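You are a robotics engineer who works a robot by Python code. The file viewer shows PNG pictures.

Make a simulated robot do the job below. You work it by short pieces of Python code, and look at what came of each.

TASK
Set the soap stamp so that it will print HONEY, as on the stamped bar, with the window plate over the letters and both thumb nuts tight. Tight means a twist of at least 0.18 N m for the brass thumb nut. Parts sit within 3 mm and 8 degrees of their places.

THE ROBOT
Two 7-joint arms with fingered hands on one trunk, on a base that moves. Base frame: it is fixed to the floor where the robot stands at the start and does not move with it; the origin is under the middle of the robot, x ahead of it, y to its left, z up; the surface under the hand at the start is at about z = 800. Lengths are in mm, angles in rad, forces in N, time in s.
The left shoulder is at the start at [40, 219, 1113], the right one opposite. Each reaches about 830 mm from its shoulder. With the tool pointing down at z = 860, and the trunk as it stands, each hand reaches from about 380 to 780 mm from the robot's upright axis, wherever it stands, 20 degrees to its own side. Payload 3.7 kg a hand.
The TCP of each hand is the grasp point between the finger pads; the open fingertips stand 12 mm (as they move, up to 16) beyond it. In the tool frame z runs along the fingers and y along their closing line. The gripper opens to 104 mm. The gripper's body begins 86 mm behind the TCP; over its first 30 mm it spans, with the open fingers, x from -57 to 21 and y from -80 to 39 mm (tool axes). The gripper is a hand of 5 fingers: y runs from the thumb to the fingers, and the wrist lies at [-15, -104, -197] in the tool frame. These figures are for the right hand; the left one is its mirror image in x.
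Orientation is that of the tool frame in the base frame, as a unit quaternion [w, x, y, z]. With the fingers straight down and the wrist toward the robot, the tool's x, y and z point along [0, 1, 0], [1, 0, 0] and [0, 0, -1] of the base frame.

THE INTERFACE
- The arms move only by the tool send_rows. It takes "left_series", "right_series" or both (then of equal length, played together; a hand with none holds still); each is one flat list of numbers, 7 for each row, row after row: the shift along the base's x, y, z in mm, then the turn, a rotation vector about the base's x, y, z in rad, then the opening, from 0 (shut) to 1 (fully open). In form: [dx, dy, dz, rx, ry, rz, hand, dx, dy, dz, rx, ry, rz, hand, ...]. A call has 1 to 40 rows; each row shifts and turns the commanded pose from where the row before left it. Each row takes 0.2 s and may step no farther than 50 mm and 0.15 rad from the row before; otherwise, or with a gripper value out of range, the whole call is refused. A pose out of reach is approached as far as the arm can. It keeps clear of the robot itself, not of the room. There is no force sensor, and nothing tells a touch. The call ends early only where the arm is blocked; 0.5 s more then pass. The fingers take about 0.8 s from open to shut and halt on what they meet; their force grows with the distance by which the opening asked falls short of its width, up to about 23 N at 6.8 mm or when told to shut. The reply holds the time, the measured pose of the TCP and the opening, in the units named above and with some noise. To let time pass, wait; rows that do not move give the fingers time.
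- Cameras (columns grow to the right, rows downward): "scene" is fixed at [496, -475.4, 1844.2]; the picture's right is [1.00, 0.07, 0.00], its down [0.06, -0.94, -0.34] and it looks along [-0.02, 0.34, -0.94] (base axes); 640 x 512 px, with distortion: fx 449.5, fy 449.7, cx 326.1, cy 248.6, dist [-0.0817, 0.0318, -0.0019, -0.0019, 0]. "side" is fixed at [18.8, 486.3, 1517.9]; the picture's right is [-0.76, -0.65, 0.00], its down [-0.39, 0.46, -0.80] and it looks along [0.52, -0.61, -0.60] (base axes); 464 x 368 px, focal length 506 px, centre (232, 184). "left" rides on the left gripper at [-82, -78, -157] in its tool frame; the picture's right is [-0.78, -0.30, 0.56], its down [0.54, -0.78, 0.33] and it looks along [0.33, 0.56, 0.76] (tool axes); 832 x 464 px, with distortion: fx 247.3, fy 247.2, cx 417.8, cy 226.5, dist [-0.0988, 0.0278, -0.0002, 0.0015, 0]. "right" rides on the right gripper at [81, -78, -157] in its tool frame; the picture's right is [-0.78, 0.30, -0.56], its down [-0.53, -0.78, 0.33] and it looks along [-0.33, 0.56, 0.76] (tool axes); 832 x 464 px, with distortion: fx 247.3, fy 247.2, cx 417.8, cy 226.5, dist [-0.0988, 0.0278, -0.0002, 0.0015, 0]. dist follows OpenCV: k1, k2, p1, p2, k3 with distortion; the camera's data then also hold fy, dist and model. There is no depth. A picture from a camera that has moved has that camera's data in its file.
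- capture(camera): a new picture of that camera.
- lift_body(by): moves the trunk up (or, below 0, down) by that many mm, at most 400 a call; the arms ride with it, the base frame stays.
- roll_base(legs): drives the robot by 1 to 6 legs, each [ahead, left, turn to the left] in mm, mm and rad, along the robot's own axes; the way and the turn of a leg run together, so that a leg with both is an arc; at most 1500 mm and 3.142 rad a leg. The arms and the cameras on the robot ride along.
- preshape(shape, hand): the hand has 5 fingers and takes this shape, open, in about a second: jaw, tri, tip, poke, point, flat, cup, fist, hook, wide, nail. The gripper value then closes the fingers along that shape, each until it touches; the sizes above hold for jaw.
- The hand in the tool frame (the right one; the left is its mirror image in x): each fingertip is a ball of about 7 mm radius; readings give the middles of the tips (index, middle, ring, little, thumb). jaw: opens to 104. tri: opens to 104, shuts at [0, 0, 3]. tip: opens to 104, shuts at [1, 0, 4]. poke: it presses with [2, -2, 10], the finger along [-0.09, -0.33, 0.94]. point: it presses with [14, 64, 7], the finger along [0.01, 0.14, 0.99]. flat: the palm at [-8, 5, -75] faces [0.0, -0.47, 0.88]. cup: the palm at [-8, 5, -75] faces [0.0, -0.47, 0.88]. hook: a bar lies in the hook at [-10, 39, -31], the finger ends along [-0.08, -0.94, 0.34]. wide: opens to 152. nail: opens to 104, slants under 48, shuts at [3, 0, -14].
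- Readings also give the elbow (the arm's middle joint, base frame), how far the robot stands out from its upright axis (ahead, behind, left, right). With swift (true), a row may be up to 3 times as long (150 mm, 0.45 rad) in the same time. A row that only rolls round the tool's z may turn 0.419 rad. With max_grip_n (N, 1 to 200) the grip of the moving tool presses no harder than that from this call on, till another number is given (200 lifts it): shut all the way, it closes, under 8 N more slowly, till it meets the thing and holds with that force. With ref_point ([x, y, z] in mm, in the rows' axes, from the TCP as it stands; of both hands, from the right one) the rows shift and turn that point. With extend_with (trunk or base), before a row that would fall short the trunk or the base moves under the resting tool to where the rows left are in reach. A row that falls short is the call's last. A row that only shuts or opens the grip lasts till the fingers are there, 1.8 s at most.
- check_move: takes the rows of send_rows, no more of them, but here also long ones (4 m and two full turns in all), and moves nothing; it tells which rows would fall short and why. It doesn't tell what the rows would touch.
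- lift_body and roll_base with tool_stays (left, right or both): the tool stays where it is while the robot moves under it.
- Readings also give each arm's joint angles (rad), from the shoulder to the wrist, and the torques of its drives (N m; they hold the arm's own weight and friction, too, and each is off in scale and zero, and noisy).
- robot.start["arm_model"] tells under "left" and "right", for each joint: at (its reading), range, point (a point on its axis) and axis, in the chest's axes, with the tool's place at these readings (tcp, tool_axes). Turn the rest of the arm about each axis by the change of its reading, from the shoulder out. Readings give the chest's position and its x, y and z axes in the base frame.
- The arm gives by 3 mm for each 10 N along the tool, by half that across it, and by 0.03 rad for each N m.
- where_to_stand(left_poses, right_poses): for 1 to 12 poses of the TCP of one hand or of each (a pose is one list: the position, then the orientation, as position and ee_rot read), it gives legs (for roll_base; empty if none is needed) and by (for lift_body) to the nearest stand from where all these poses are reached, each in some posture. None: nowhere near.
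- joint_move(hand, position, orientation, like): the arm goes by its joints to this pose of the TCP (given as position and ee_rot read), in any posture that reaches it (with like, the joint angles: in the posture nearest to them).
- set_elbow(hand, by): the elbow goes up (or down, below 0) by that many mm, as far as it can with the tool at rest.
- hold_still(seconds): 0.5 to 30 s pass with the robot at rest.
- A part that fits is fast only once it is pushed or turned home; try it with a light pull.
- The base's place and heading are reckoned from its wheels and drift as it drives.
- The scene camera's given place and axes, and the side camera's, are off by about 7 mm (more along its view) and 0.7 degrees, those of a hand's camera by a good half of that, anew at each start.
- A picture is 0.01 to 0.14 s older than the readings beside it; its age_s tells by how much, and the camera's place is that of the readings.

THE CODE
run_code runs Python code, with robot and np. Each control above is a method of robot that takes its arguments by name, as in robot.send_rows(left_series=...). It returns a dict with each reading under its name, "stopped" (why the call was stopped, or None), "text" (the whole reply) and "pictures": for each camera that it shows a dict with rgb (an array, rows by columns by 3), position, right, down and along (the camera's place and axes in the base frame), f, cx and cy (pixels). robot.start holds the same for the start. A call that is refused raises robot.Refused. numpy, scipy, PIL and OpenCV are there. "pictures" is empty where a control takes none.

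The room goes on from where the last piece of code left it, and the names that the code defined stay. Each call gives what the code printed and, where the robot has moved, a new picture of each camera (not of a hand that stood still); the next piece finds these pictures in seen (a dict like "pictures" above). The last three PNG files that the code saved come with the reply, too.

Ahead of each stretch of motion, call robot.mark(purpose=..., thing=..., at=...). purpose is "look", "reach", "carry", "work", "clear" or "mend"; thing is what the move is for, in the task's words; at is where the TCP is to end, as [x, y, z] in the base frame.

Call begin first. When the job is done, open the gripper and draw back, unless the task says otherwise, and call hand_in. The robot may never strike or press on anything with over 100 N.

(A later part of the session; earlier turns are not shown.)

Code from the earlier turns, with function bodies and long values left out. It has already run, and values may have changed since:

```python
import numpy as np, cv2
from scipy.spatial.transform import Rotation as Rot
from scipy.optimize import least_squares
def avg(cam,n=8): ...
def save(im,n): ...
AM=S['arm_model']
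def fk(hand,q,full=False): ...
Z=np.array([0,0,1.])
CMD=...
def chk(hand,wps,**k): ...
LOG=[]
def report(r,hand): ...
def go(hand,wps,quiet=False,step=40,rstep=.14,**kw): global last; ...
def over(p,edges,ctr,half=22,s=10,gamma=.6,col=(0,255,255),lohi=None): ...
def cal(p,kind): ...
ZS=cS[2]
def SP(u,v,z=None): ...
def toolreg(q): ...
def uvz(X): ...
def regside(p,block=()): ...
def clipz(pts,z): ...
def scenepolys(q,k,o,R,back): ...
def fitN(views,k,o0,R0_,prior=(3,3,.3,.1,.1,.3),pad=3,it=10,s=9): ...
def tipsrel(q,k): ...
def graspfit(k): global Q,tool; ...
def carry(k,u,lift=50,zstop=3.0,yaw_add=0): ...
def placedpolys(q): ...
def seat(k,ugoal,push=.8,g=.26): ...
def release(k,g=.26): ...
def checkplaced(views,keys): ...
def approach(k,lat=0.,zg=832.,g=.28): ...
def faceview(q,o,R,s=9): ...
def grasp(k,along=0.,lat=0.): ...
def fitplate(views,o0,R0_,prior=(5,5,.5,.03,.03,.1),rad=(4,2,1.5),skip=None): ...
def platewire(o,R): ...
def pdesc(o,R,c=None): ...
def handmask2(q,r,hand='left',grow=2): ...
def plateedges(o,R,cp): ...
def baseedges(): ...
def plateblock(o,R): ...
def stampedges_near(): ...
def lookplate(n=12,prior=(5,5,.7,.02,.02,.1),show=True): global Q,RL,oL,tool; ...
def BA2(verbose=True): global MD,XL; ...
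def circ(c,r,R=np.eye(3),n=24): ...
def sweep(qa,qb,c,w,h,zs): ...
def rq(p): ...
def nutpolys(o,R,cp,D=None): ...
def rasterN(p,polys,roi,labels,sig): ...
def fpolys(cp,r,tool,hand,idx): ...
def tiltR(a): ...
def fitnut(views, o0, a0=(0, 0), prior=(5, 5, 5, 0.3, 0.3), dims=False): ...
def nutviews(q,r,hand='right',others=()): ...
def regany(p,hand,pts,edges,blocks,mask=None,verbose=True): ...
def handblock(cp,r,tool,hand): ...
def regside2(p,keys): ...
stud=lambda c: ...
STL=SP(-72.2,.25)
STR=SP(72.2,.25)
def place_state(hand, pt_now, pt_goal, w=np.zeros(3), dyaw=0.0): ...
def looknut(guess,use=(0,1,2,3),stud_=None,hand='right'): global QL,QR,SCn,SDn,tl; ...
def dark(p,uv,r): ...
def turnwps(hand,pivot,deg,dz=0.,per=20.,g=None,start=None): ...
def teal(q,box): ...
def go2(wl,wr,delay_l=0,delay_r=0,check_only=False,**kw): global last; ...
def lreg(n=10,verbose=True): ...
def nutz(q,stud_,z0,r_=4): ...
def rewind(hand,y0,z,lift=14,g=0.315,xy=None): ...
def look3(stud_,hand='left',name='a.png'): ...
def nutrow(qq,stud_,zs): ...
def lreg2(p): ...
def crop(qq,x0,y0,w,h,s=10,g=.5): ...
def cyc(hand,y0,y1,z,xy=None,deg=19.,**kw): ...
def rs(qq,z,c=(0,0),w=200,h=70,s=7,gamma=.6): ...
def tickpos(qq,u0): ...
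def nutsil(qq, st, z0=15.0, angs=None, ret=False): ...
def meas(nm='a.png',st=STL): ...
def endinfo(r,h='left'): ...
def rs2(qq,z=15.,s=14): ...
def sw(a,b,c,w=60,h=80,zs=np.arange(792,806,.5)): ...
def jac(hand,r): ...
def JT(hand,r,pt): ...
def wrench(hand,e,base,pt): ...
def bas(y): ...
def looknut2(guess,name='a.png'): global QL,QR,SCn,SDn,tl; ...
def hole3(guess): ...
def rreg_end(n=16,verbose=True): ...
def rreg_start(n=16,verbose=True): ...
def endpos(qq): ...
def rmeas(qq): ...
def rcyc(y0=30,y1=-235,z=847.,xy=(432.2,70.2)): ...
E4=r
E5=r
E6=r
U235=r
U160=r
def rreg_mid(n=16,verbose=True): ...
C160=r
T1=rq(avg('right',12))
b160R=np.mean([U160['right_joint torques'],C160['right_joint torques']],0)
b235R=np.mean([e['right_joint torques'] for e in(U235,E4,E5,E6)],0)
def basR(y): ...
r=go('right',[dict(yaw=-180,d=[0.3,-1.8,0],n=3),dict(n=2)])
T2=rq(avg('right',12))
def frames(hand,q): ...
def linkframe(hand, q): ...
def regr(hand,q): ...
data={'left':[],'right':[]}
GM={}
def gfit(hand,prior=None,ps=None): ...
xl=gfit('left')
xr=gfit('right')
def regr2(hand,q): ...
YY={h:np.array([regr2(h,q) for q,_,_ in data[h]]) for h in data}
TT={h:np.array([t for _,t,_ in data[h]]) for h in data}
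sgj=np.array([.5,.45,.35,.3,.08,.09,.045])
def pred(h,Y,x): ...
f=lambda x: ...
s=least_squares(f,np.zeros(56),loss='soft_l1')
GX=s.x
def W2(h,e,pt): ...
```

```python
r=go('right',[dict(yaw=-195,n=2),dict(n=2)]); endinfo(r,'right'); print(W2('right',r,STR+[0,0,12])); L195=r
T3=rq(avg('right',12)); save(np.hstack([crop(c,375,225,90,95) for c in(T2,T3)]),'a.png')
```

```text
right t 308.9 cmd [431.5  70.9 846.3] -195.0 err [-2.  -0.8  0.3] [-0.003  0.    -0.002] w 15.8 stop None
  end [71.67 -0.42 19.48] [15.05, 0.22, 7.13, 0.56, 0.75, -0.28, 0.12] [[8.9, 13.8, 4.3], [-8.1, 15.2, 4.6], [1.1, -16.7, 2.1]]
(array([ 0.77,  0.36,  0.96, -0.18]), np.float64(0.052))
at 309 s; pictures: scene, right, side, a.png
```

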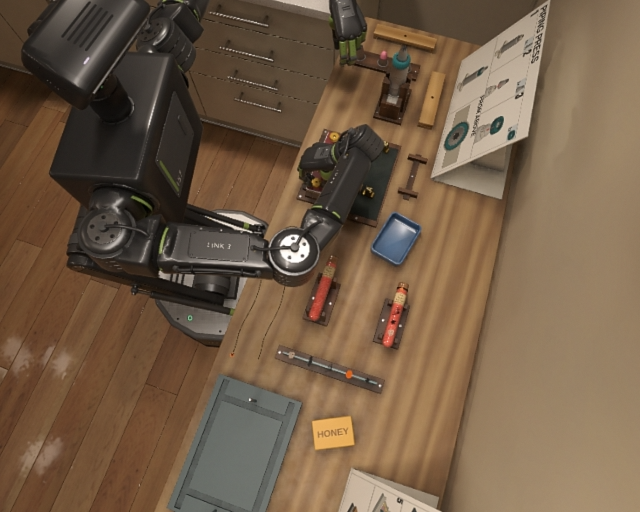

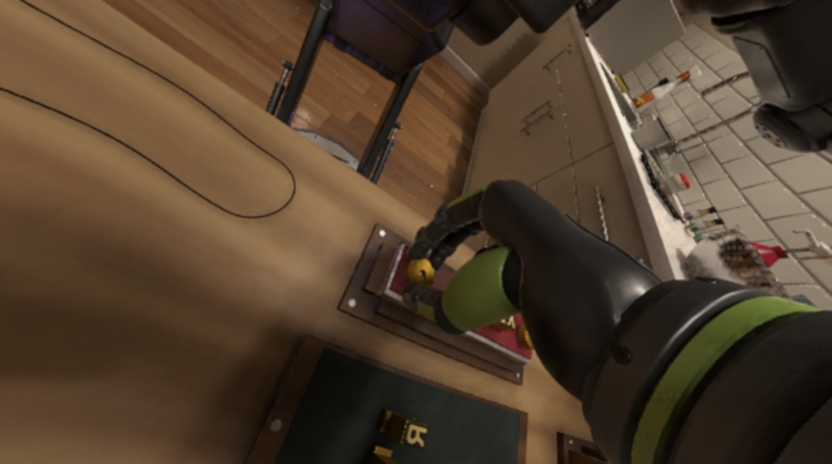

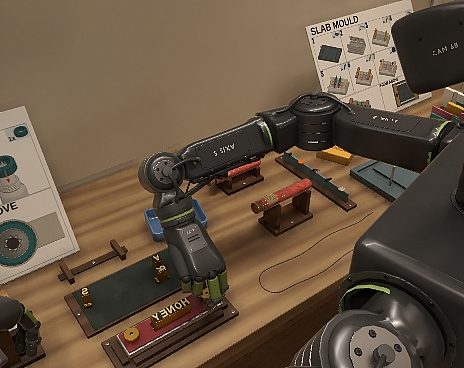

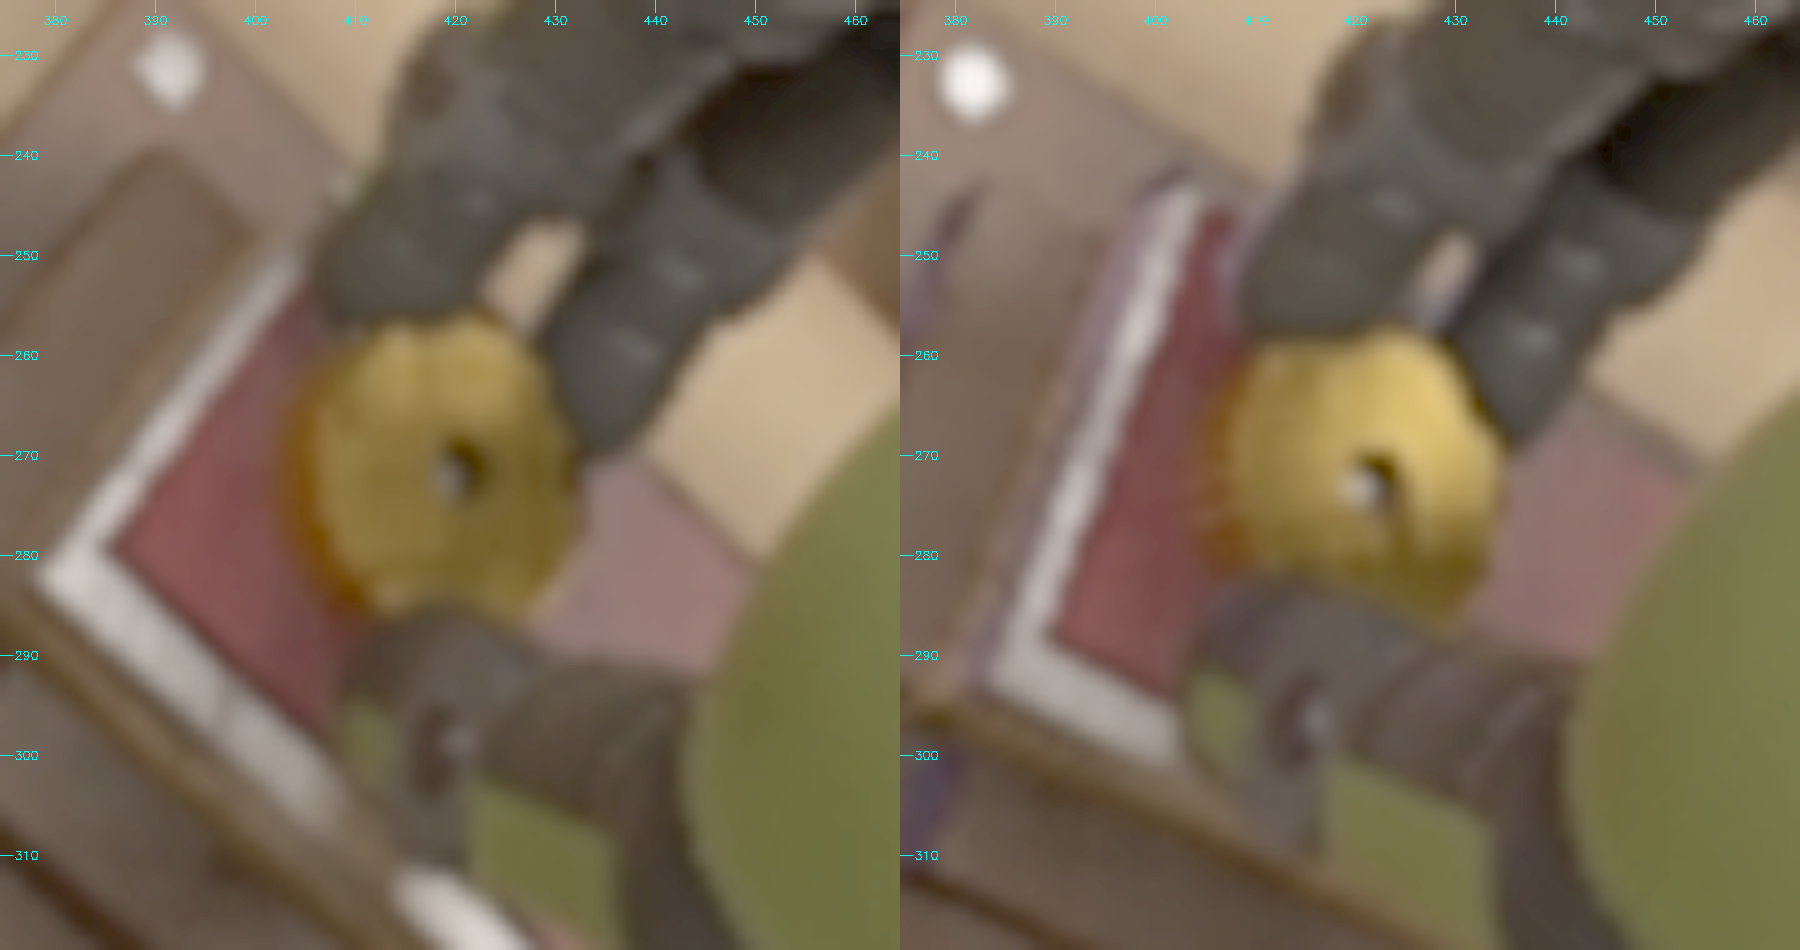

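```python
for i in range(2):
    r=robot.hold_still(seconds=0.5); last=r; report(r,'right'); endinfo(r,'right'); print(W2('right',r,STR+[0,0,12]))
T4=rreg_end(20); t_,R_=toolreg(T4); print(uvz(t_),nutsil(T4,STR,16)); SCn=cal(avg('scene',16),'scene')
E=[]
for i,rad in((0,7),(1,7),(4,8)):
    c=t_+R_@np.array(r['right_fingertips'][i]); d=c-T4['position']; d/=np.linalg.norm(d); a=np.cross(d,Z); a/=np.linalg.norm(a); E+=circ(c,rad,np.c_[a,np.cross(d,a),d])
save(np.hstack([over(T4,E,STR+[0,0,15],half=40,s=10,gamma=.6),over(SCn,[],STR+[0,0,15],half=20,s=20,gamma=.6)]),'a.png')
```

```text
right t 309.4 cmd [431.5  70.9 846.3] -195.0 err [-2.  -0.8  0.3] [-0.003  0.     0.001] w 15.8 stop None
  end [71.67 -0.42 19.48] [15.35, -0.3, 6.55, 0.32, 0.6, -0.15, 0.09] [[8.9, 13.8, 4.3], [-8.1, 15.2, 4.6], [1.1, -16.7, 2.1]]
(array([ 0.94, -0.14,  0.3 , -0.12]), np.float64(0.052))
right t 309.9 cmd [431.5  70.9 846.3] -195.0 err [-2.  -0.8  0.3] [-0.003  0.     0.001] w 15.8 stop None
  end [71.67 -0.42 19.48] [14.62, -0.55, 6.56, 0.43, 0.64, -0.16, 0.16] [[8.9, 13.8, 4.3], [-8.1, 15.2, 4.6], [1.1, -16.7, 2.1]]
(array([ 0.26, -0.09, -0.48, -0.2 ]), np.float64(0.052))
reg [-0.07 -2.52 -1.47] [0.0011 0.0002 0.0003] {'sb_nr': 0.5, 'sb_fr': 0.1, 'mat_r': 1.0} 7 edge rms 0.17
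[74.62  1.16 18.8 ] (array([-0.01452282, 16.23656305, 13.00565515]), 43)
at 310 s; pictures: scene, side, a.png
```

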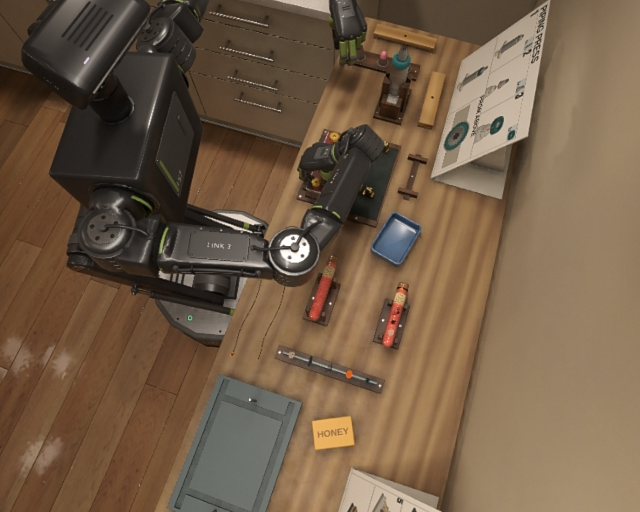

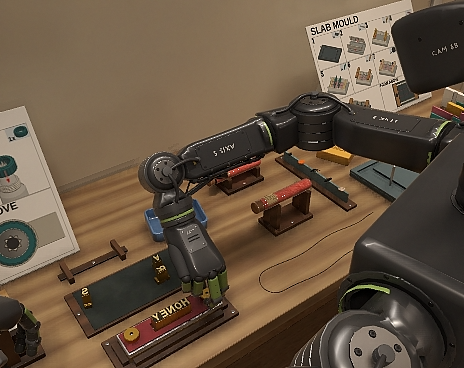

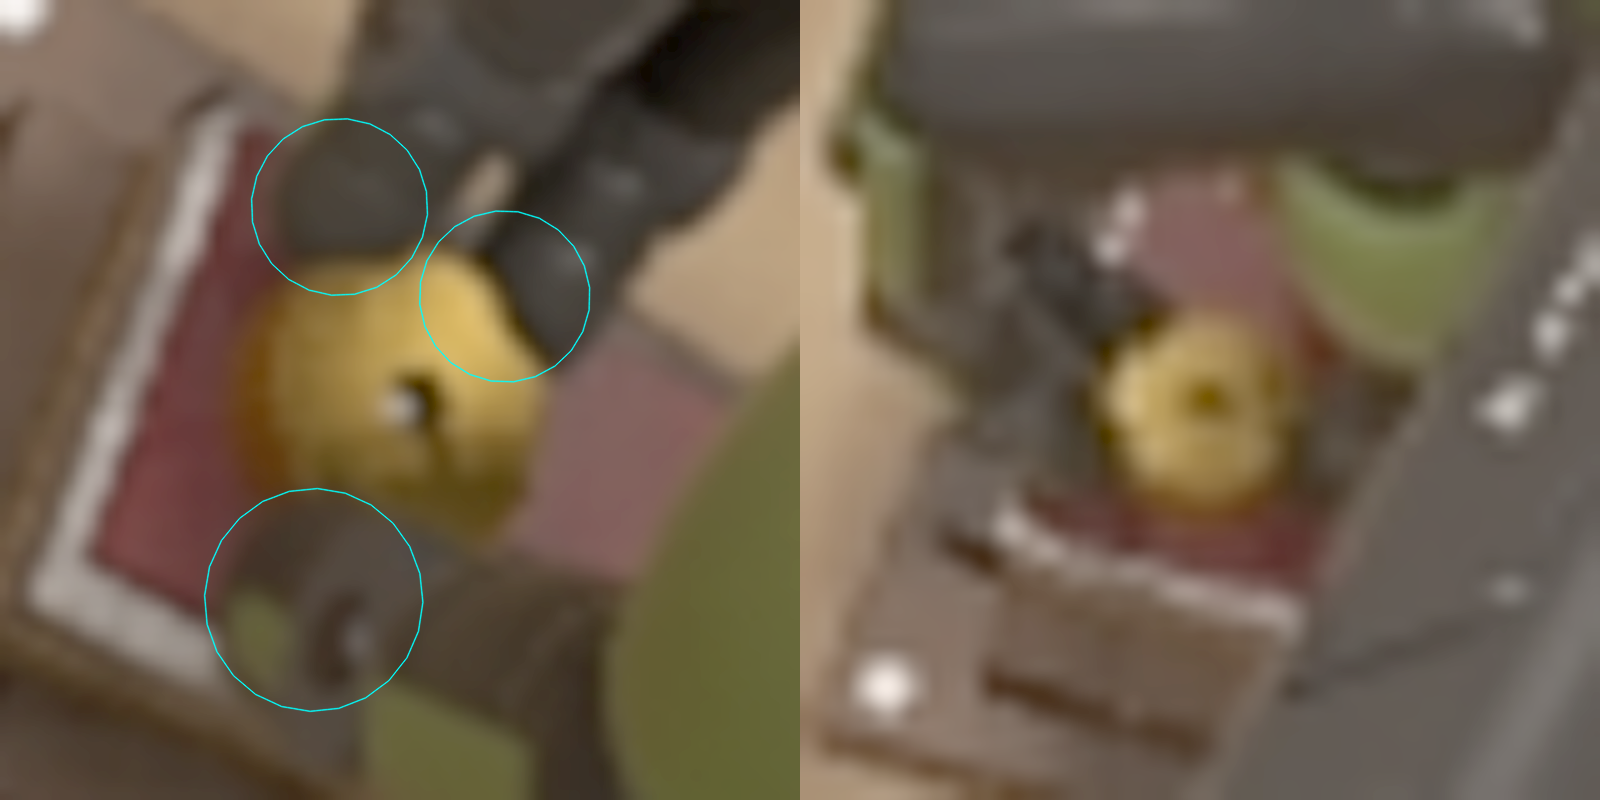

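```python
r=go('right',[dict(g=0.31,n=1),dict(d=[0,0,0.8],n=1)]); endinfo(r,'right'); print(W2('right',r,STR+[0,0,12])); U195=r
T5=rreg_end(20); t_,R_=toolreg(T5); print(uvz(t_),nutsil(T5,STR,16))
save(np.hstack([crop(c,375,225,90,95) for c in(T4,T5)]),'a.png')
```

```text
right t 311.4 cmd [431.5  70.9 847.1] -195.0 err [-0.8 -0.7  0.8] [-0.004 -0.001 -0.004] w 33.8 stop None
  end [71.29  0.72 20.78] [15.08, -0.92, 6.49, 1.15, 0.74, 0.03, -0.03] [[9.3, 23.0, 4.4], [-7.8, 23.5, 4.0], [-0.1, -23.7, 1.8]]
(array([-0.22, -0.14, -0.  ,  0.07]), np.float64(0.052))
reg [-0.21 -1.99 -1.09] [ 0.0008  0.0001 -0.0004] {'sb_nr': 0.5, 'sb_fr': 0.3, 'mat_r': 1.2} 5 edge rms 0.18
[73.59  1.36 19.86] (array([-0.68490148, 15.81160274, 12.85819985]), 58)
at 311 s; pictures: scene, right, side, a.png
```

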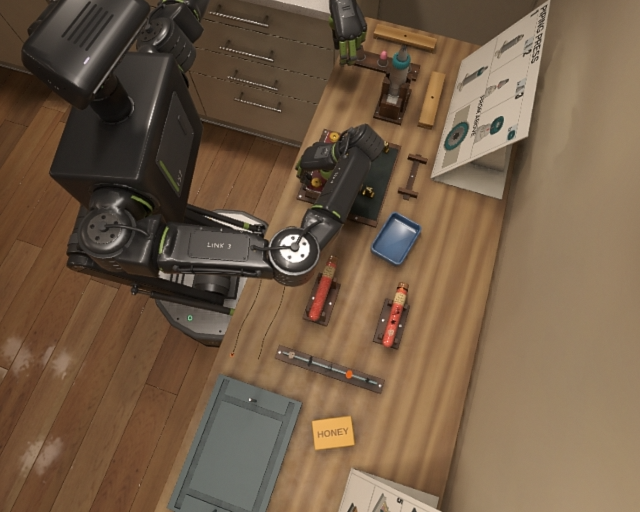

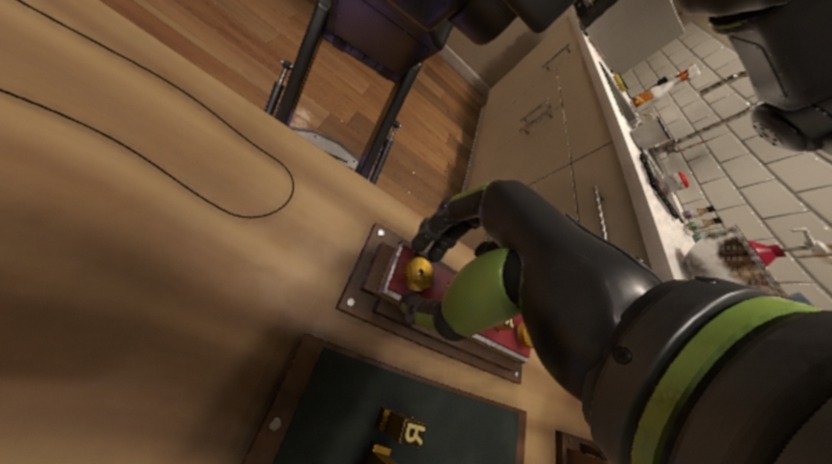

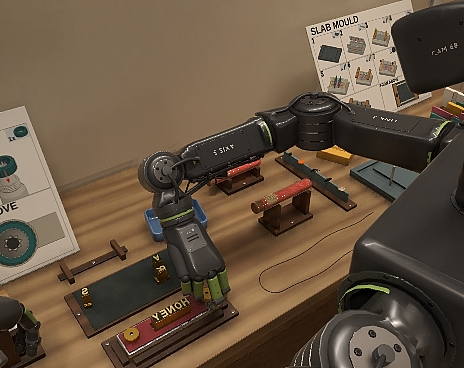

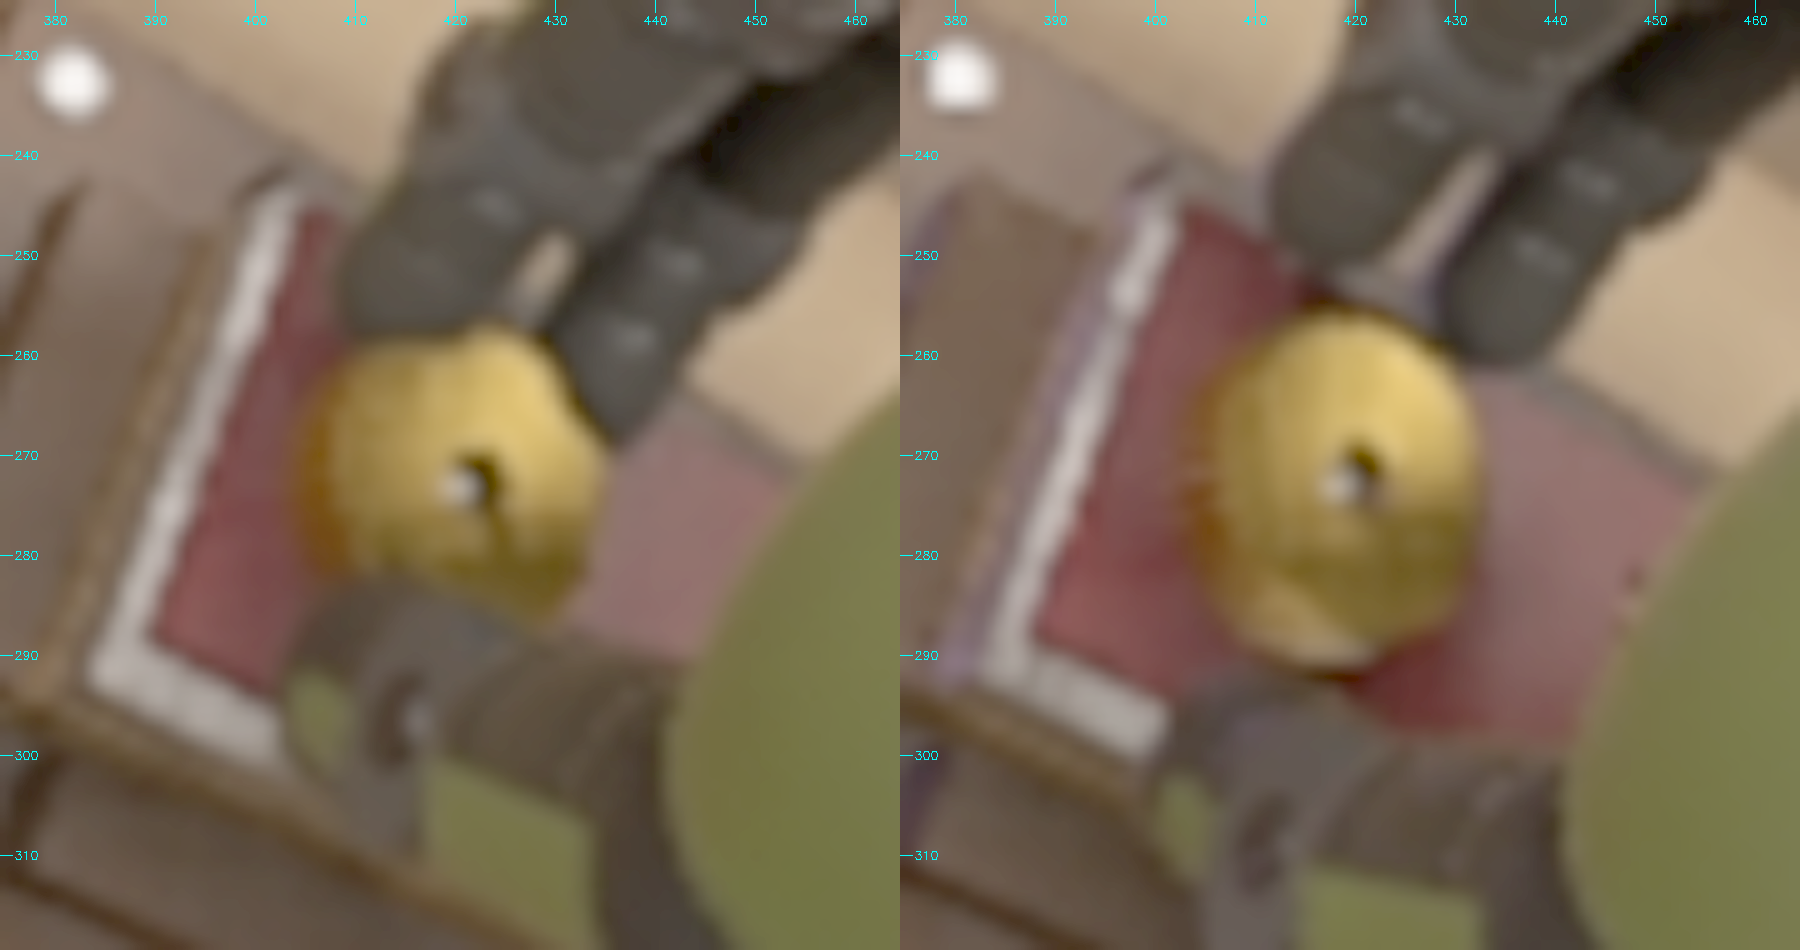

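```python
r=go('right',[dict(g=0,n=1),dict(n=2)]); endinfo(r,'right'); print(W2('right',r,STR+[0,0,12])); C195=r
r=go('right',[dict(yaw=-213,d=[0.3,0.6,0],n=3),dict(n=2)]); endinfo(r,'right'); print(W2('right',r,STR+[0,0,12]))
r=robot.hold_still(seconds=0.5); last=r; report(r,'right'); endinfo(r,'right'); print(W2('right',r,STR+[0,0,12]))
T6=rq(avg('right',12)); save(np.hstack([crop(c,375,225,90,95) for c in(T5,T6)]),'a.png')
```

```text
right t 313.3 cmd [431.5  70.9 847.1] -195.0 err [-1.3 -0.8  0.9] [-0.006  0.001 -0.004] w 16.6 stop None
  end [71.5   0.26 20.88] [15.3, 0.35, 6.16, 0.14, 0.39, -0.04, -0.04] [[9.3, 14.4, 3.7], [-10.8, 14.7, 4.2], [-0.2, -17.5, 1.8]]
(array([ 1.63, -0.63, -0.31,  0.02]), np.float64(0.052))
right t 314.5 cmd [431.8  71.5 847.1] -213.0 err [-1.9 -2.2  0.2] [-0.004 -0.    -0.   ] w 14.5 stop None
  end [72.35  0.16 20.18] [15.57, 0.31, 7.39, -0.23, 0.26, -1.1, -0.04] [[9.1, 12.5, 4.0], [-10.1, 15.6, 4.1], [-5.2, -17.0, 2.5]]
(array([ 3.16,  2.17, -0.32, -0.16]), np.float64(0.052))
right t 315.0 cmd [431.8  71.5 847.1] -213.0 err [-1.4 -1.9  0.3] [-0.003  0.001 -0.   ] w 14.4 stop None
  end [71.94  0.57 20.28] [14.93, -0.51, 7.33, 0.01, 0.44, -0.79, -0.08] [[10.3, 12.9, 3.7], [-10.1, 15.6, 4.1], [-3.0, -16.9, 2.0]]
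(array([ 1.88,  1.74, -0.46, -0.04]), np.float64(0.052))
at 315 s; pictures: scene, right, side, a.png
```

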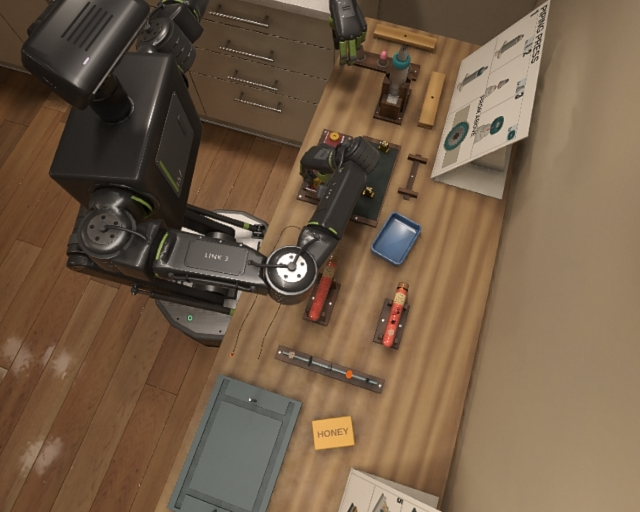

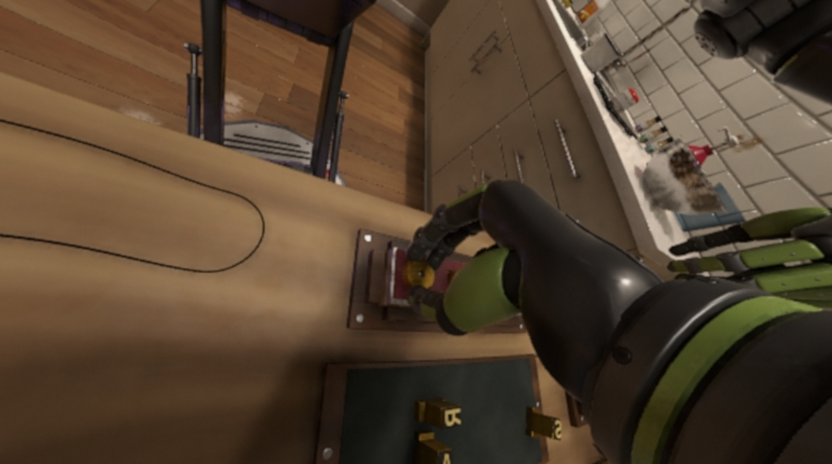

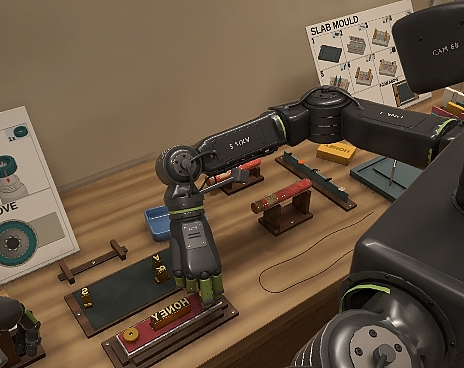

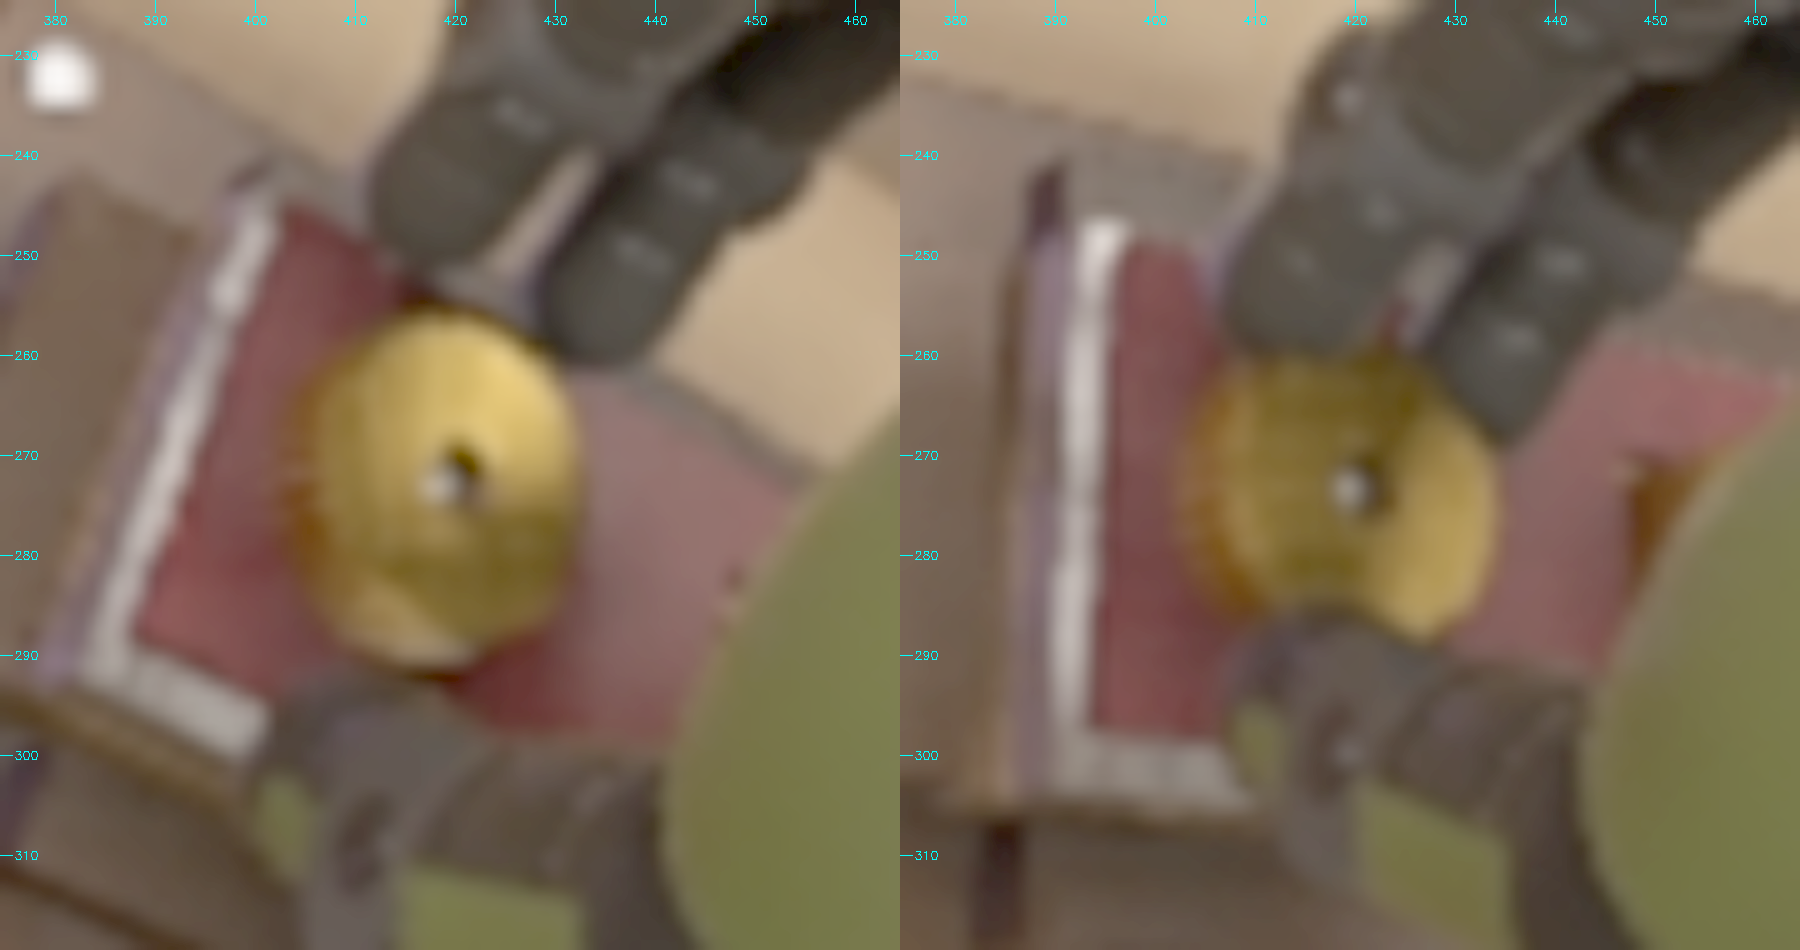

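```python
def samples(h,n,pt):
    global last
    out=[]
    for i in range(n):
        r=robot.send_rows(**{h+'_series':[0,0,0,0,0,0,float(CMD[h]['g'])]}); last=r; w_=W2(h,r,pt)[0]; out.append(w_)
        print('  ',r['t'],w_,r[h+'_position'],r[h+'_gripper_width'],[r[h+'_fingertips'][i][0] for i in(0,1,4)],r[h+'_joint torques'][4:])
    print('  mean',np.mean(out,0).round(2)); return r
r=go('right',[dict(yaw=-222,n=2),dict(n=1)]); endinfo(r,'right'); print(W2('right',r,STR+[0,0,12]))
r=samples('right',3,STR+[0,0,12])
T7=rq(avg('right',12)); save(np.hstack([crop(c,375,225,90,95) for c in(T6,T7)]),'a.png')
```

```text
right t 315.9 cmd [431.8  71.5 847.1] -222.0 err [-1.8 -0.9  0.4] [-0.006 -0.001  0.005] w 14.0 stop None
  end [71.07 -0.05 20.38] [15.14, 1.24, 7.77, -0.24, 0.43, -0.78, 0.1] [[10.3, 12.9, 3.7], [-10.1, 15.6, 4.1], [-1.9, -16.5, 2.6]]
(array([ 2.21,  0.19,  1.27, -0.24]), np.float64(0.053))
   316.2 [ 2.22 -0.71  0.76 -0.16] [430.1, 70.5, 847.5] 14.0 [10.3, -10.1, -1.1] [0.34, -0.52, 0.05]
   316.5 [ 2.46 -0.99  0.53 -0.17] [430.1, 70.5, 847.5] 14.0 [10.3, -10.1, -1.1] [0.22, -0.47, 0.06]
   316.8 [ 2.29 -1.25  1.42 -0.21] [430.2, 70.5, 847.5] 14.1 [9.4, -10.1, -1.1] [0.3, -0.44, 0.12]
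  mean [ 2.32 -0.98  0.9  -0.18]
at 317 s; pictures: scene, right, side, a.png
```

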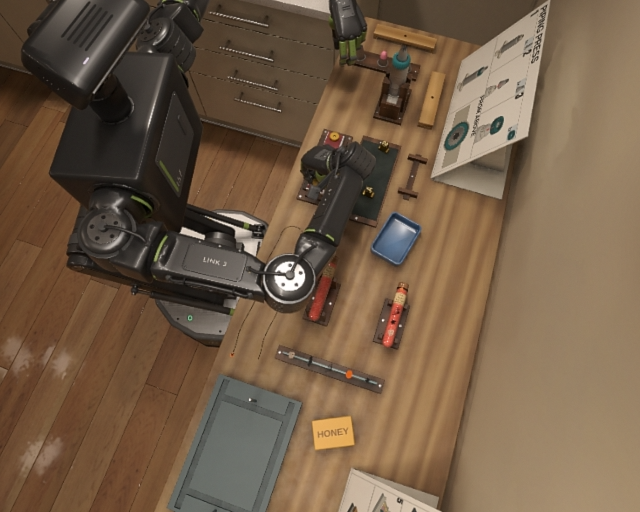

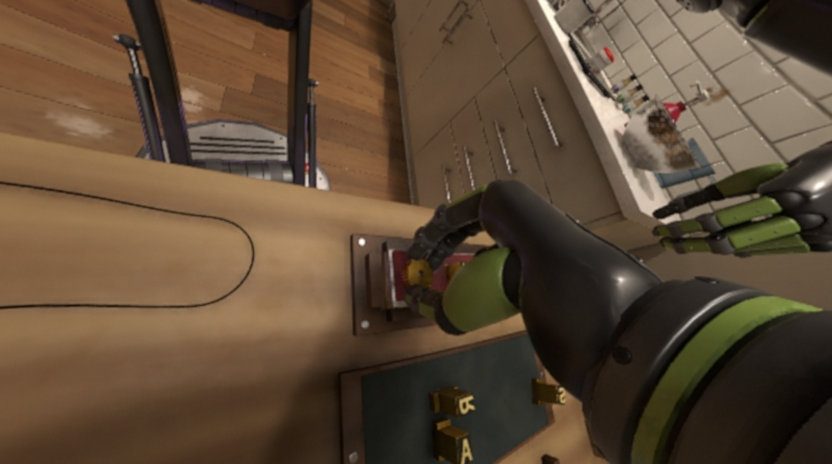

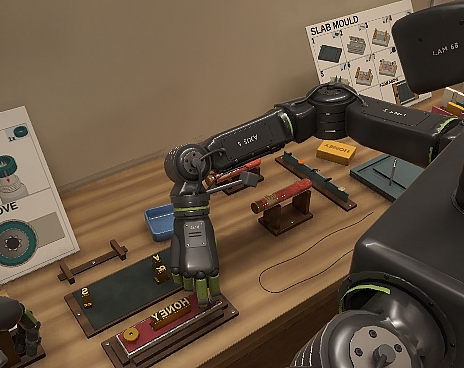

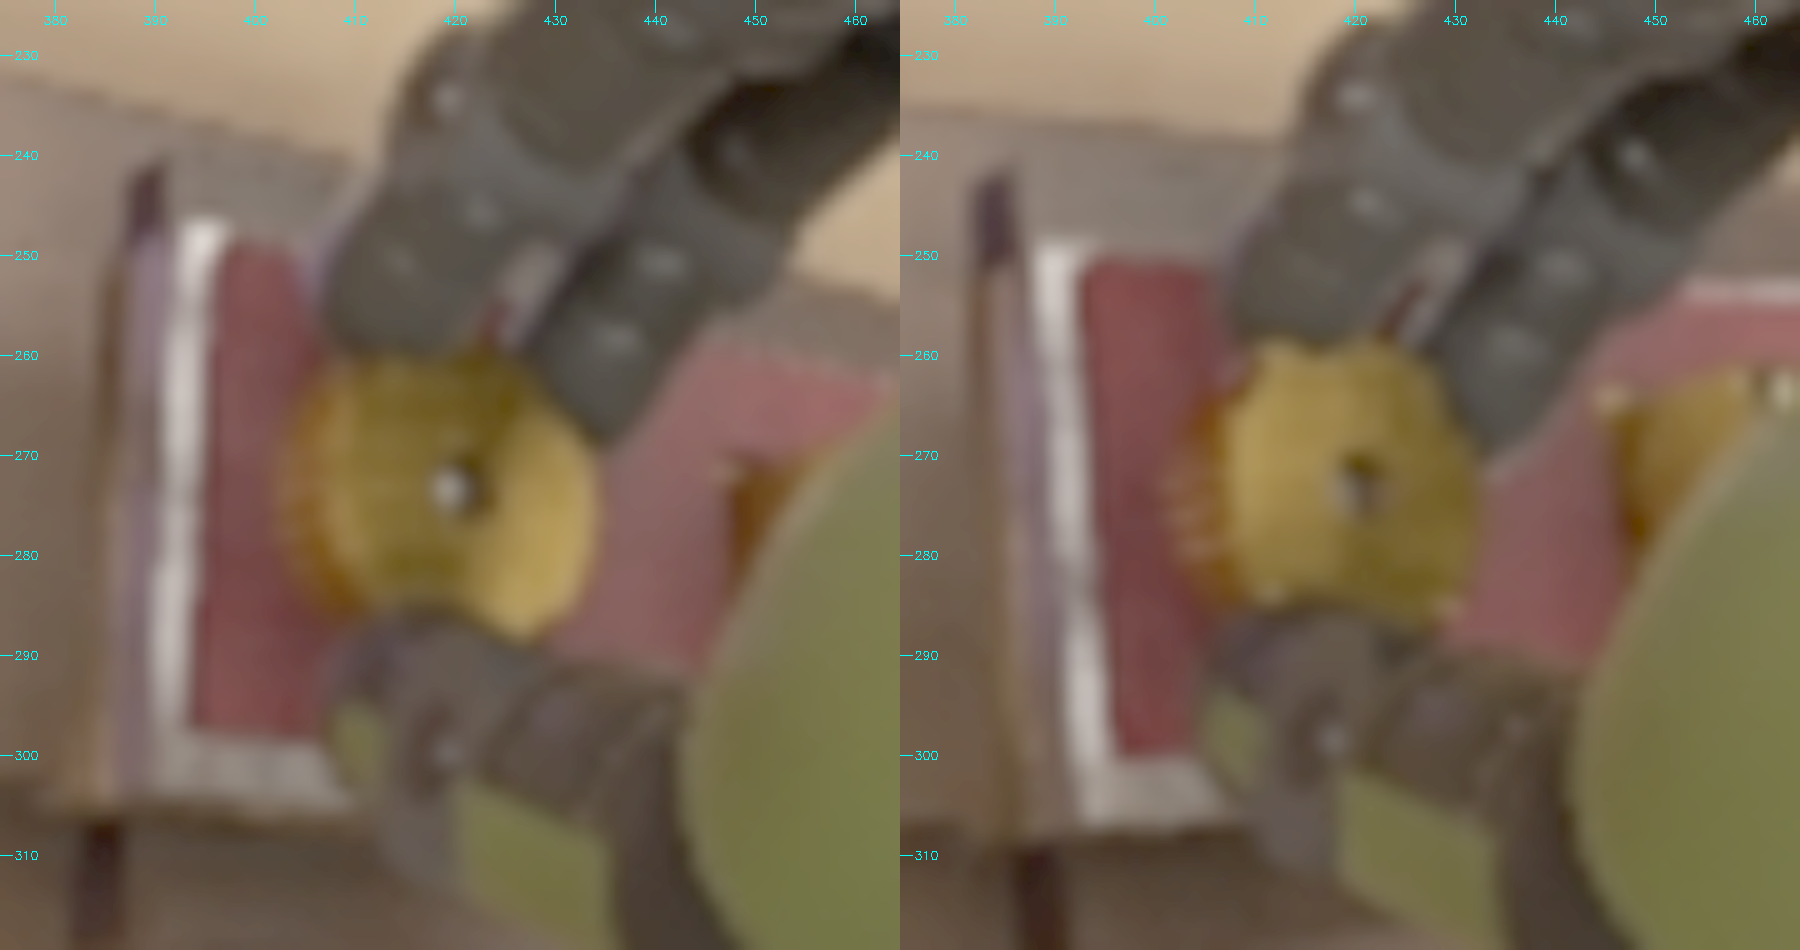

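```python
for y in(-228,-234):
    r=go('right',[dict(yaw=y,n=1),dict(n=1)]); print(W2('right',r,STR+[0,0,12])[0],[r['right_fingertips'][i] for i in(0,1,4)])
    r=samples('right',2,STR+[0,0,12])
    if r['right_gripper_width']<11.5 or np.abs(np.array(r['right_position'])-CMD['right']['p'])[:2].max()>4.5: break
T8=rq(avg('right',12)); save(np.hstack([crop(c,375,225,90,95) for c in(T7,T8)]),'a.png')
```

```text
right t 317.7 cmd [431.8  71.5 847.1] -228.0 err [-0.2  0.3  0.7] [0.002 0.005 0.005] w 14.6 stop None
[ 0.01 -1.78  0.2  -0.26] [[8.5, 13.8, 3.9], [-6.5, 14.7, 4.2], [1.0, -16.5, 2.8]]
   317.9 [-0.04 -2.52  0.82 -0.16] [431.6, 71.7, 847.8] 14.6 [8.5, -6.5, 1.0] [0.57, -0.05, 0.17]
   318.2 [-0.63 -2.82  0.84 -0.17] [431.5, 71.7, 847.8] 14.6 [8.5, -6.5, 1.0] [0.62, 0.06, 0.22]
  mean [-0.34 -2.67  0.83 -0.16]
right t 318.8 cmd [431.8  71.5 847.1] -234.0 err [-0.7 -0.2  0.7] [-0.001 -0.004  0.006] w 14.6 stop None
[ 0.02 -1.87 -0.22 -0.33] [[9.7, 13.8, 3.5], [-7.1, 15.2, 3.8], [-1.4, -16.5, 3.1]]
   319.2 [-0.07 -1.26 -0.44 -0.28] [431.1, 71.4, 847.8] 14.6 [9.7, -7.1, -0.3] [0.48, -0.4, 0.23]
   319.5 [-0.13 -1.31 -0.16 -0.26] [431.1, 71.4, 847.8] 14.6 [9.7, -7.1, -0.3] [0.46, -0.36, 0.23]
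  mean [-0.1  -1.28 -0.3  -0.27]
at 320 s; pictures: scene, right, side, a.png
```

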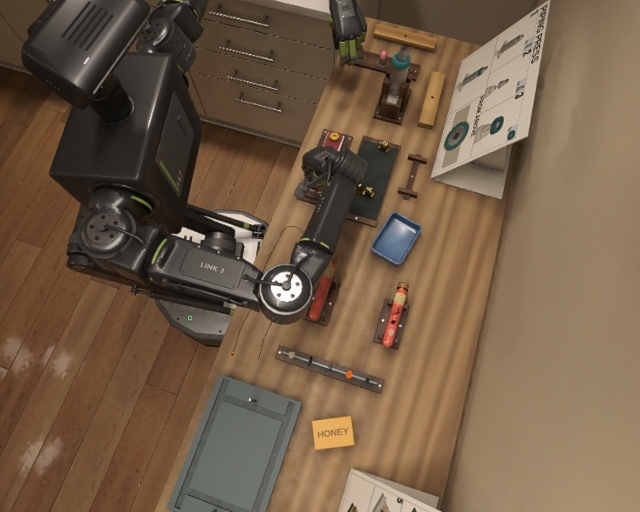

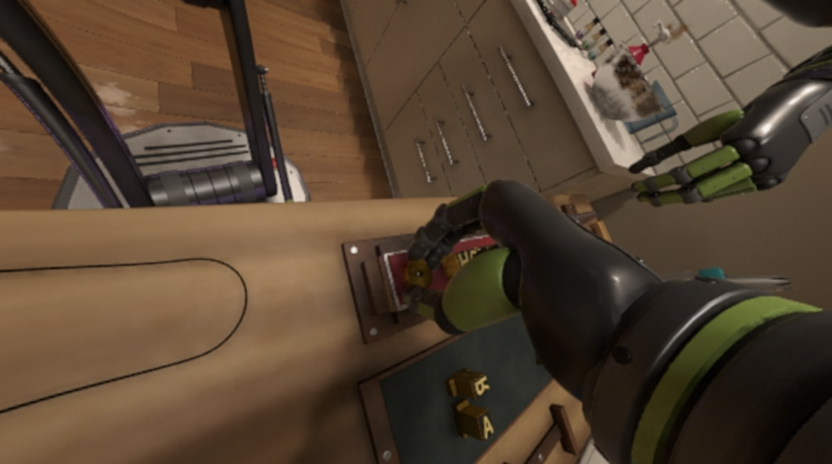

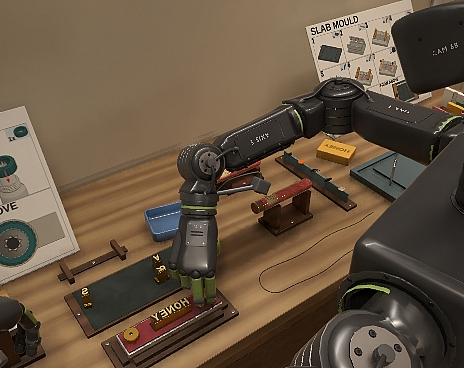

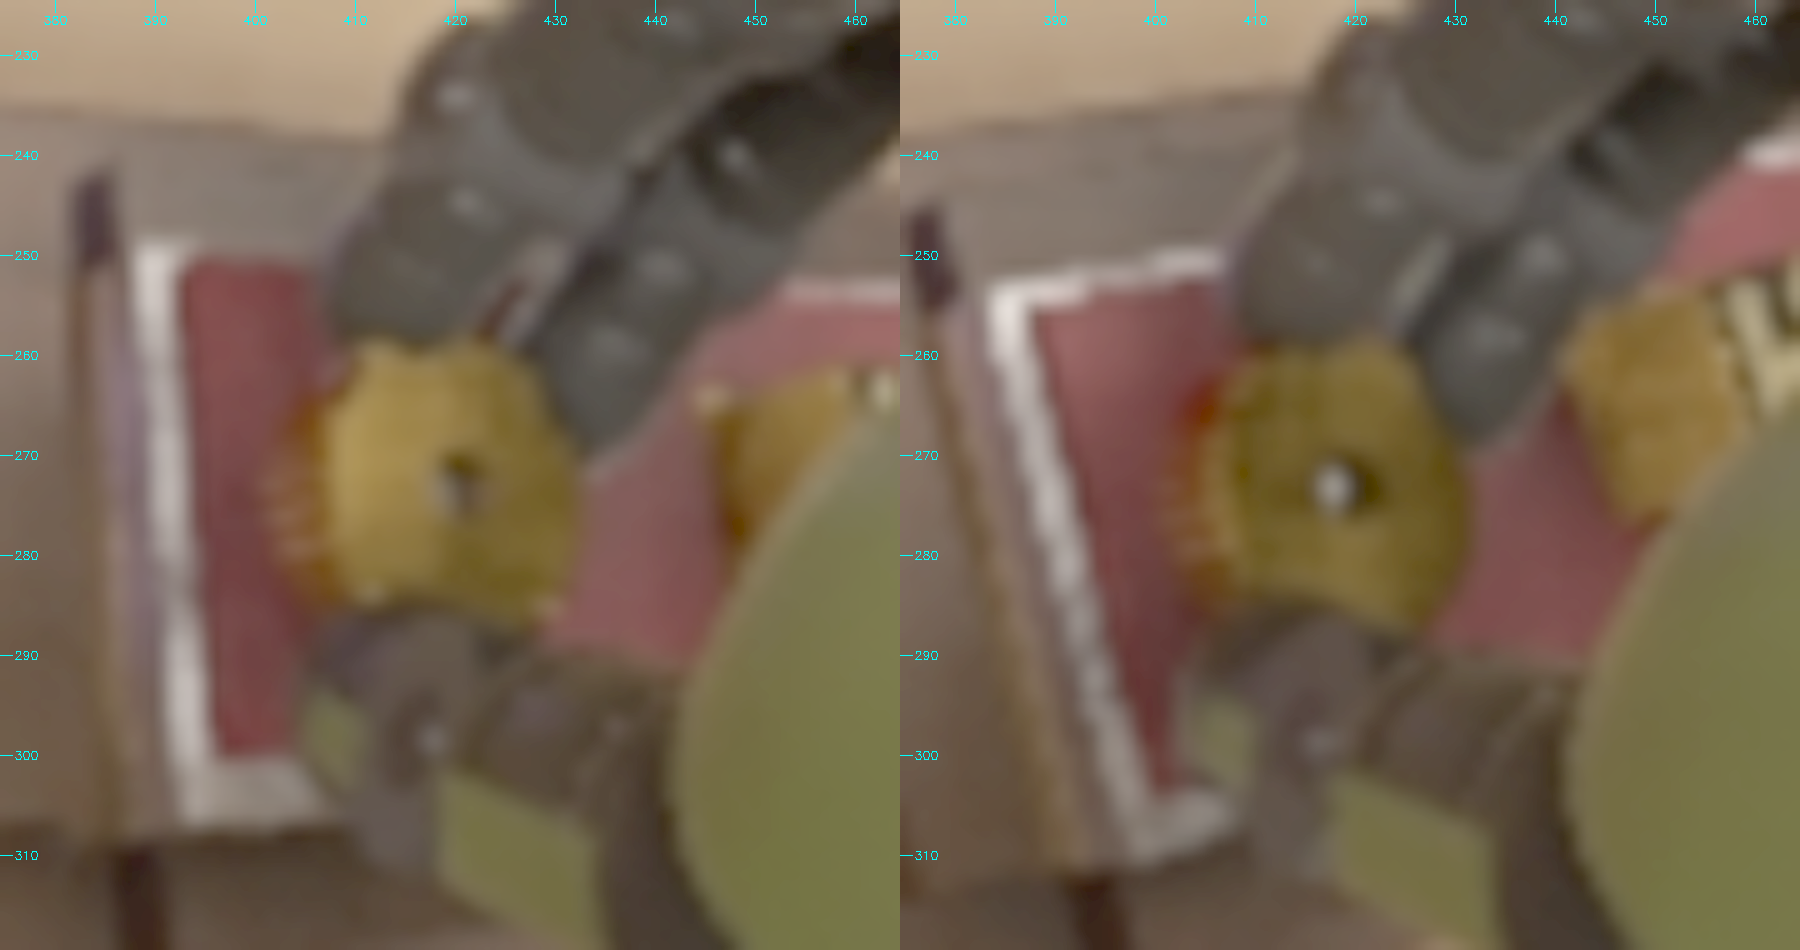

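```python
robot.mark(purpose='clear',thing='brass thumb nut',at=[455,-150,965])
p0=CMD['right']['p']
w=[dict(p=p0+[0,-1,26],yaw=-232,n=1),dict(p=p0+[3,-15,60],yaw=-224,n=1),dict(p=[455,-150,965],yaw=-172,g=.45)]
chk('right',[dict(g=0.33,n=1)]+w)
r=go('right',[dict(g=0.33,n=1)]); print('unloaded',W2('right',r,STR+[0,0,12]))
r=go('right',w)
Lf=lreg(16); SDf=cal(avg('side',10),'side'); SCf=cal(avg('scene',16),'scene'); Rf=rq(avg('right',10))
save(np.hstack([over(Lf,[],SP(-15,0,ZS+10),half=(40,58),s=7,gamma=.6),over(SDf,[],SP(0,0,ZS+10),half=(62,58),s=7,gamma=.6),over(SCf,[],SP(0,0,ZS+10),half=(30,58),s=7,gamma=.6)]),'a.png')
```

```text
10 every row is in reach
right t 320.8 cmd [431.8  71.5 847.1] -234.0 err [-0.6 -0.2  0.7] [-0.002 -0.001  0.   ] w 35.2 stop None
unloaded (array([-0.39, -0.02,  0.11,  0.03]), np.float64(0.054))
right t 323.2 cmd [ 455. -150.  965.] -172.0 err [-1.6  0.1  1.9] [-0.     0.003 -0.002] w 46.1 stop None
reg [ 0.16 -0.03 -0.06] [-0.0006 -0.003  -0.0013] {'sb_nl': 0.7, 'sb_nr': 0.2, 'sb_fl': 0.4, 'sb_fr': 1.4, 'mat_l': 0.7, 'mat_r': 0.5, 'rest': 1.3} 41 edge rms 0.59
at 323 s; pictures: scene, right, side, a.png
```

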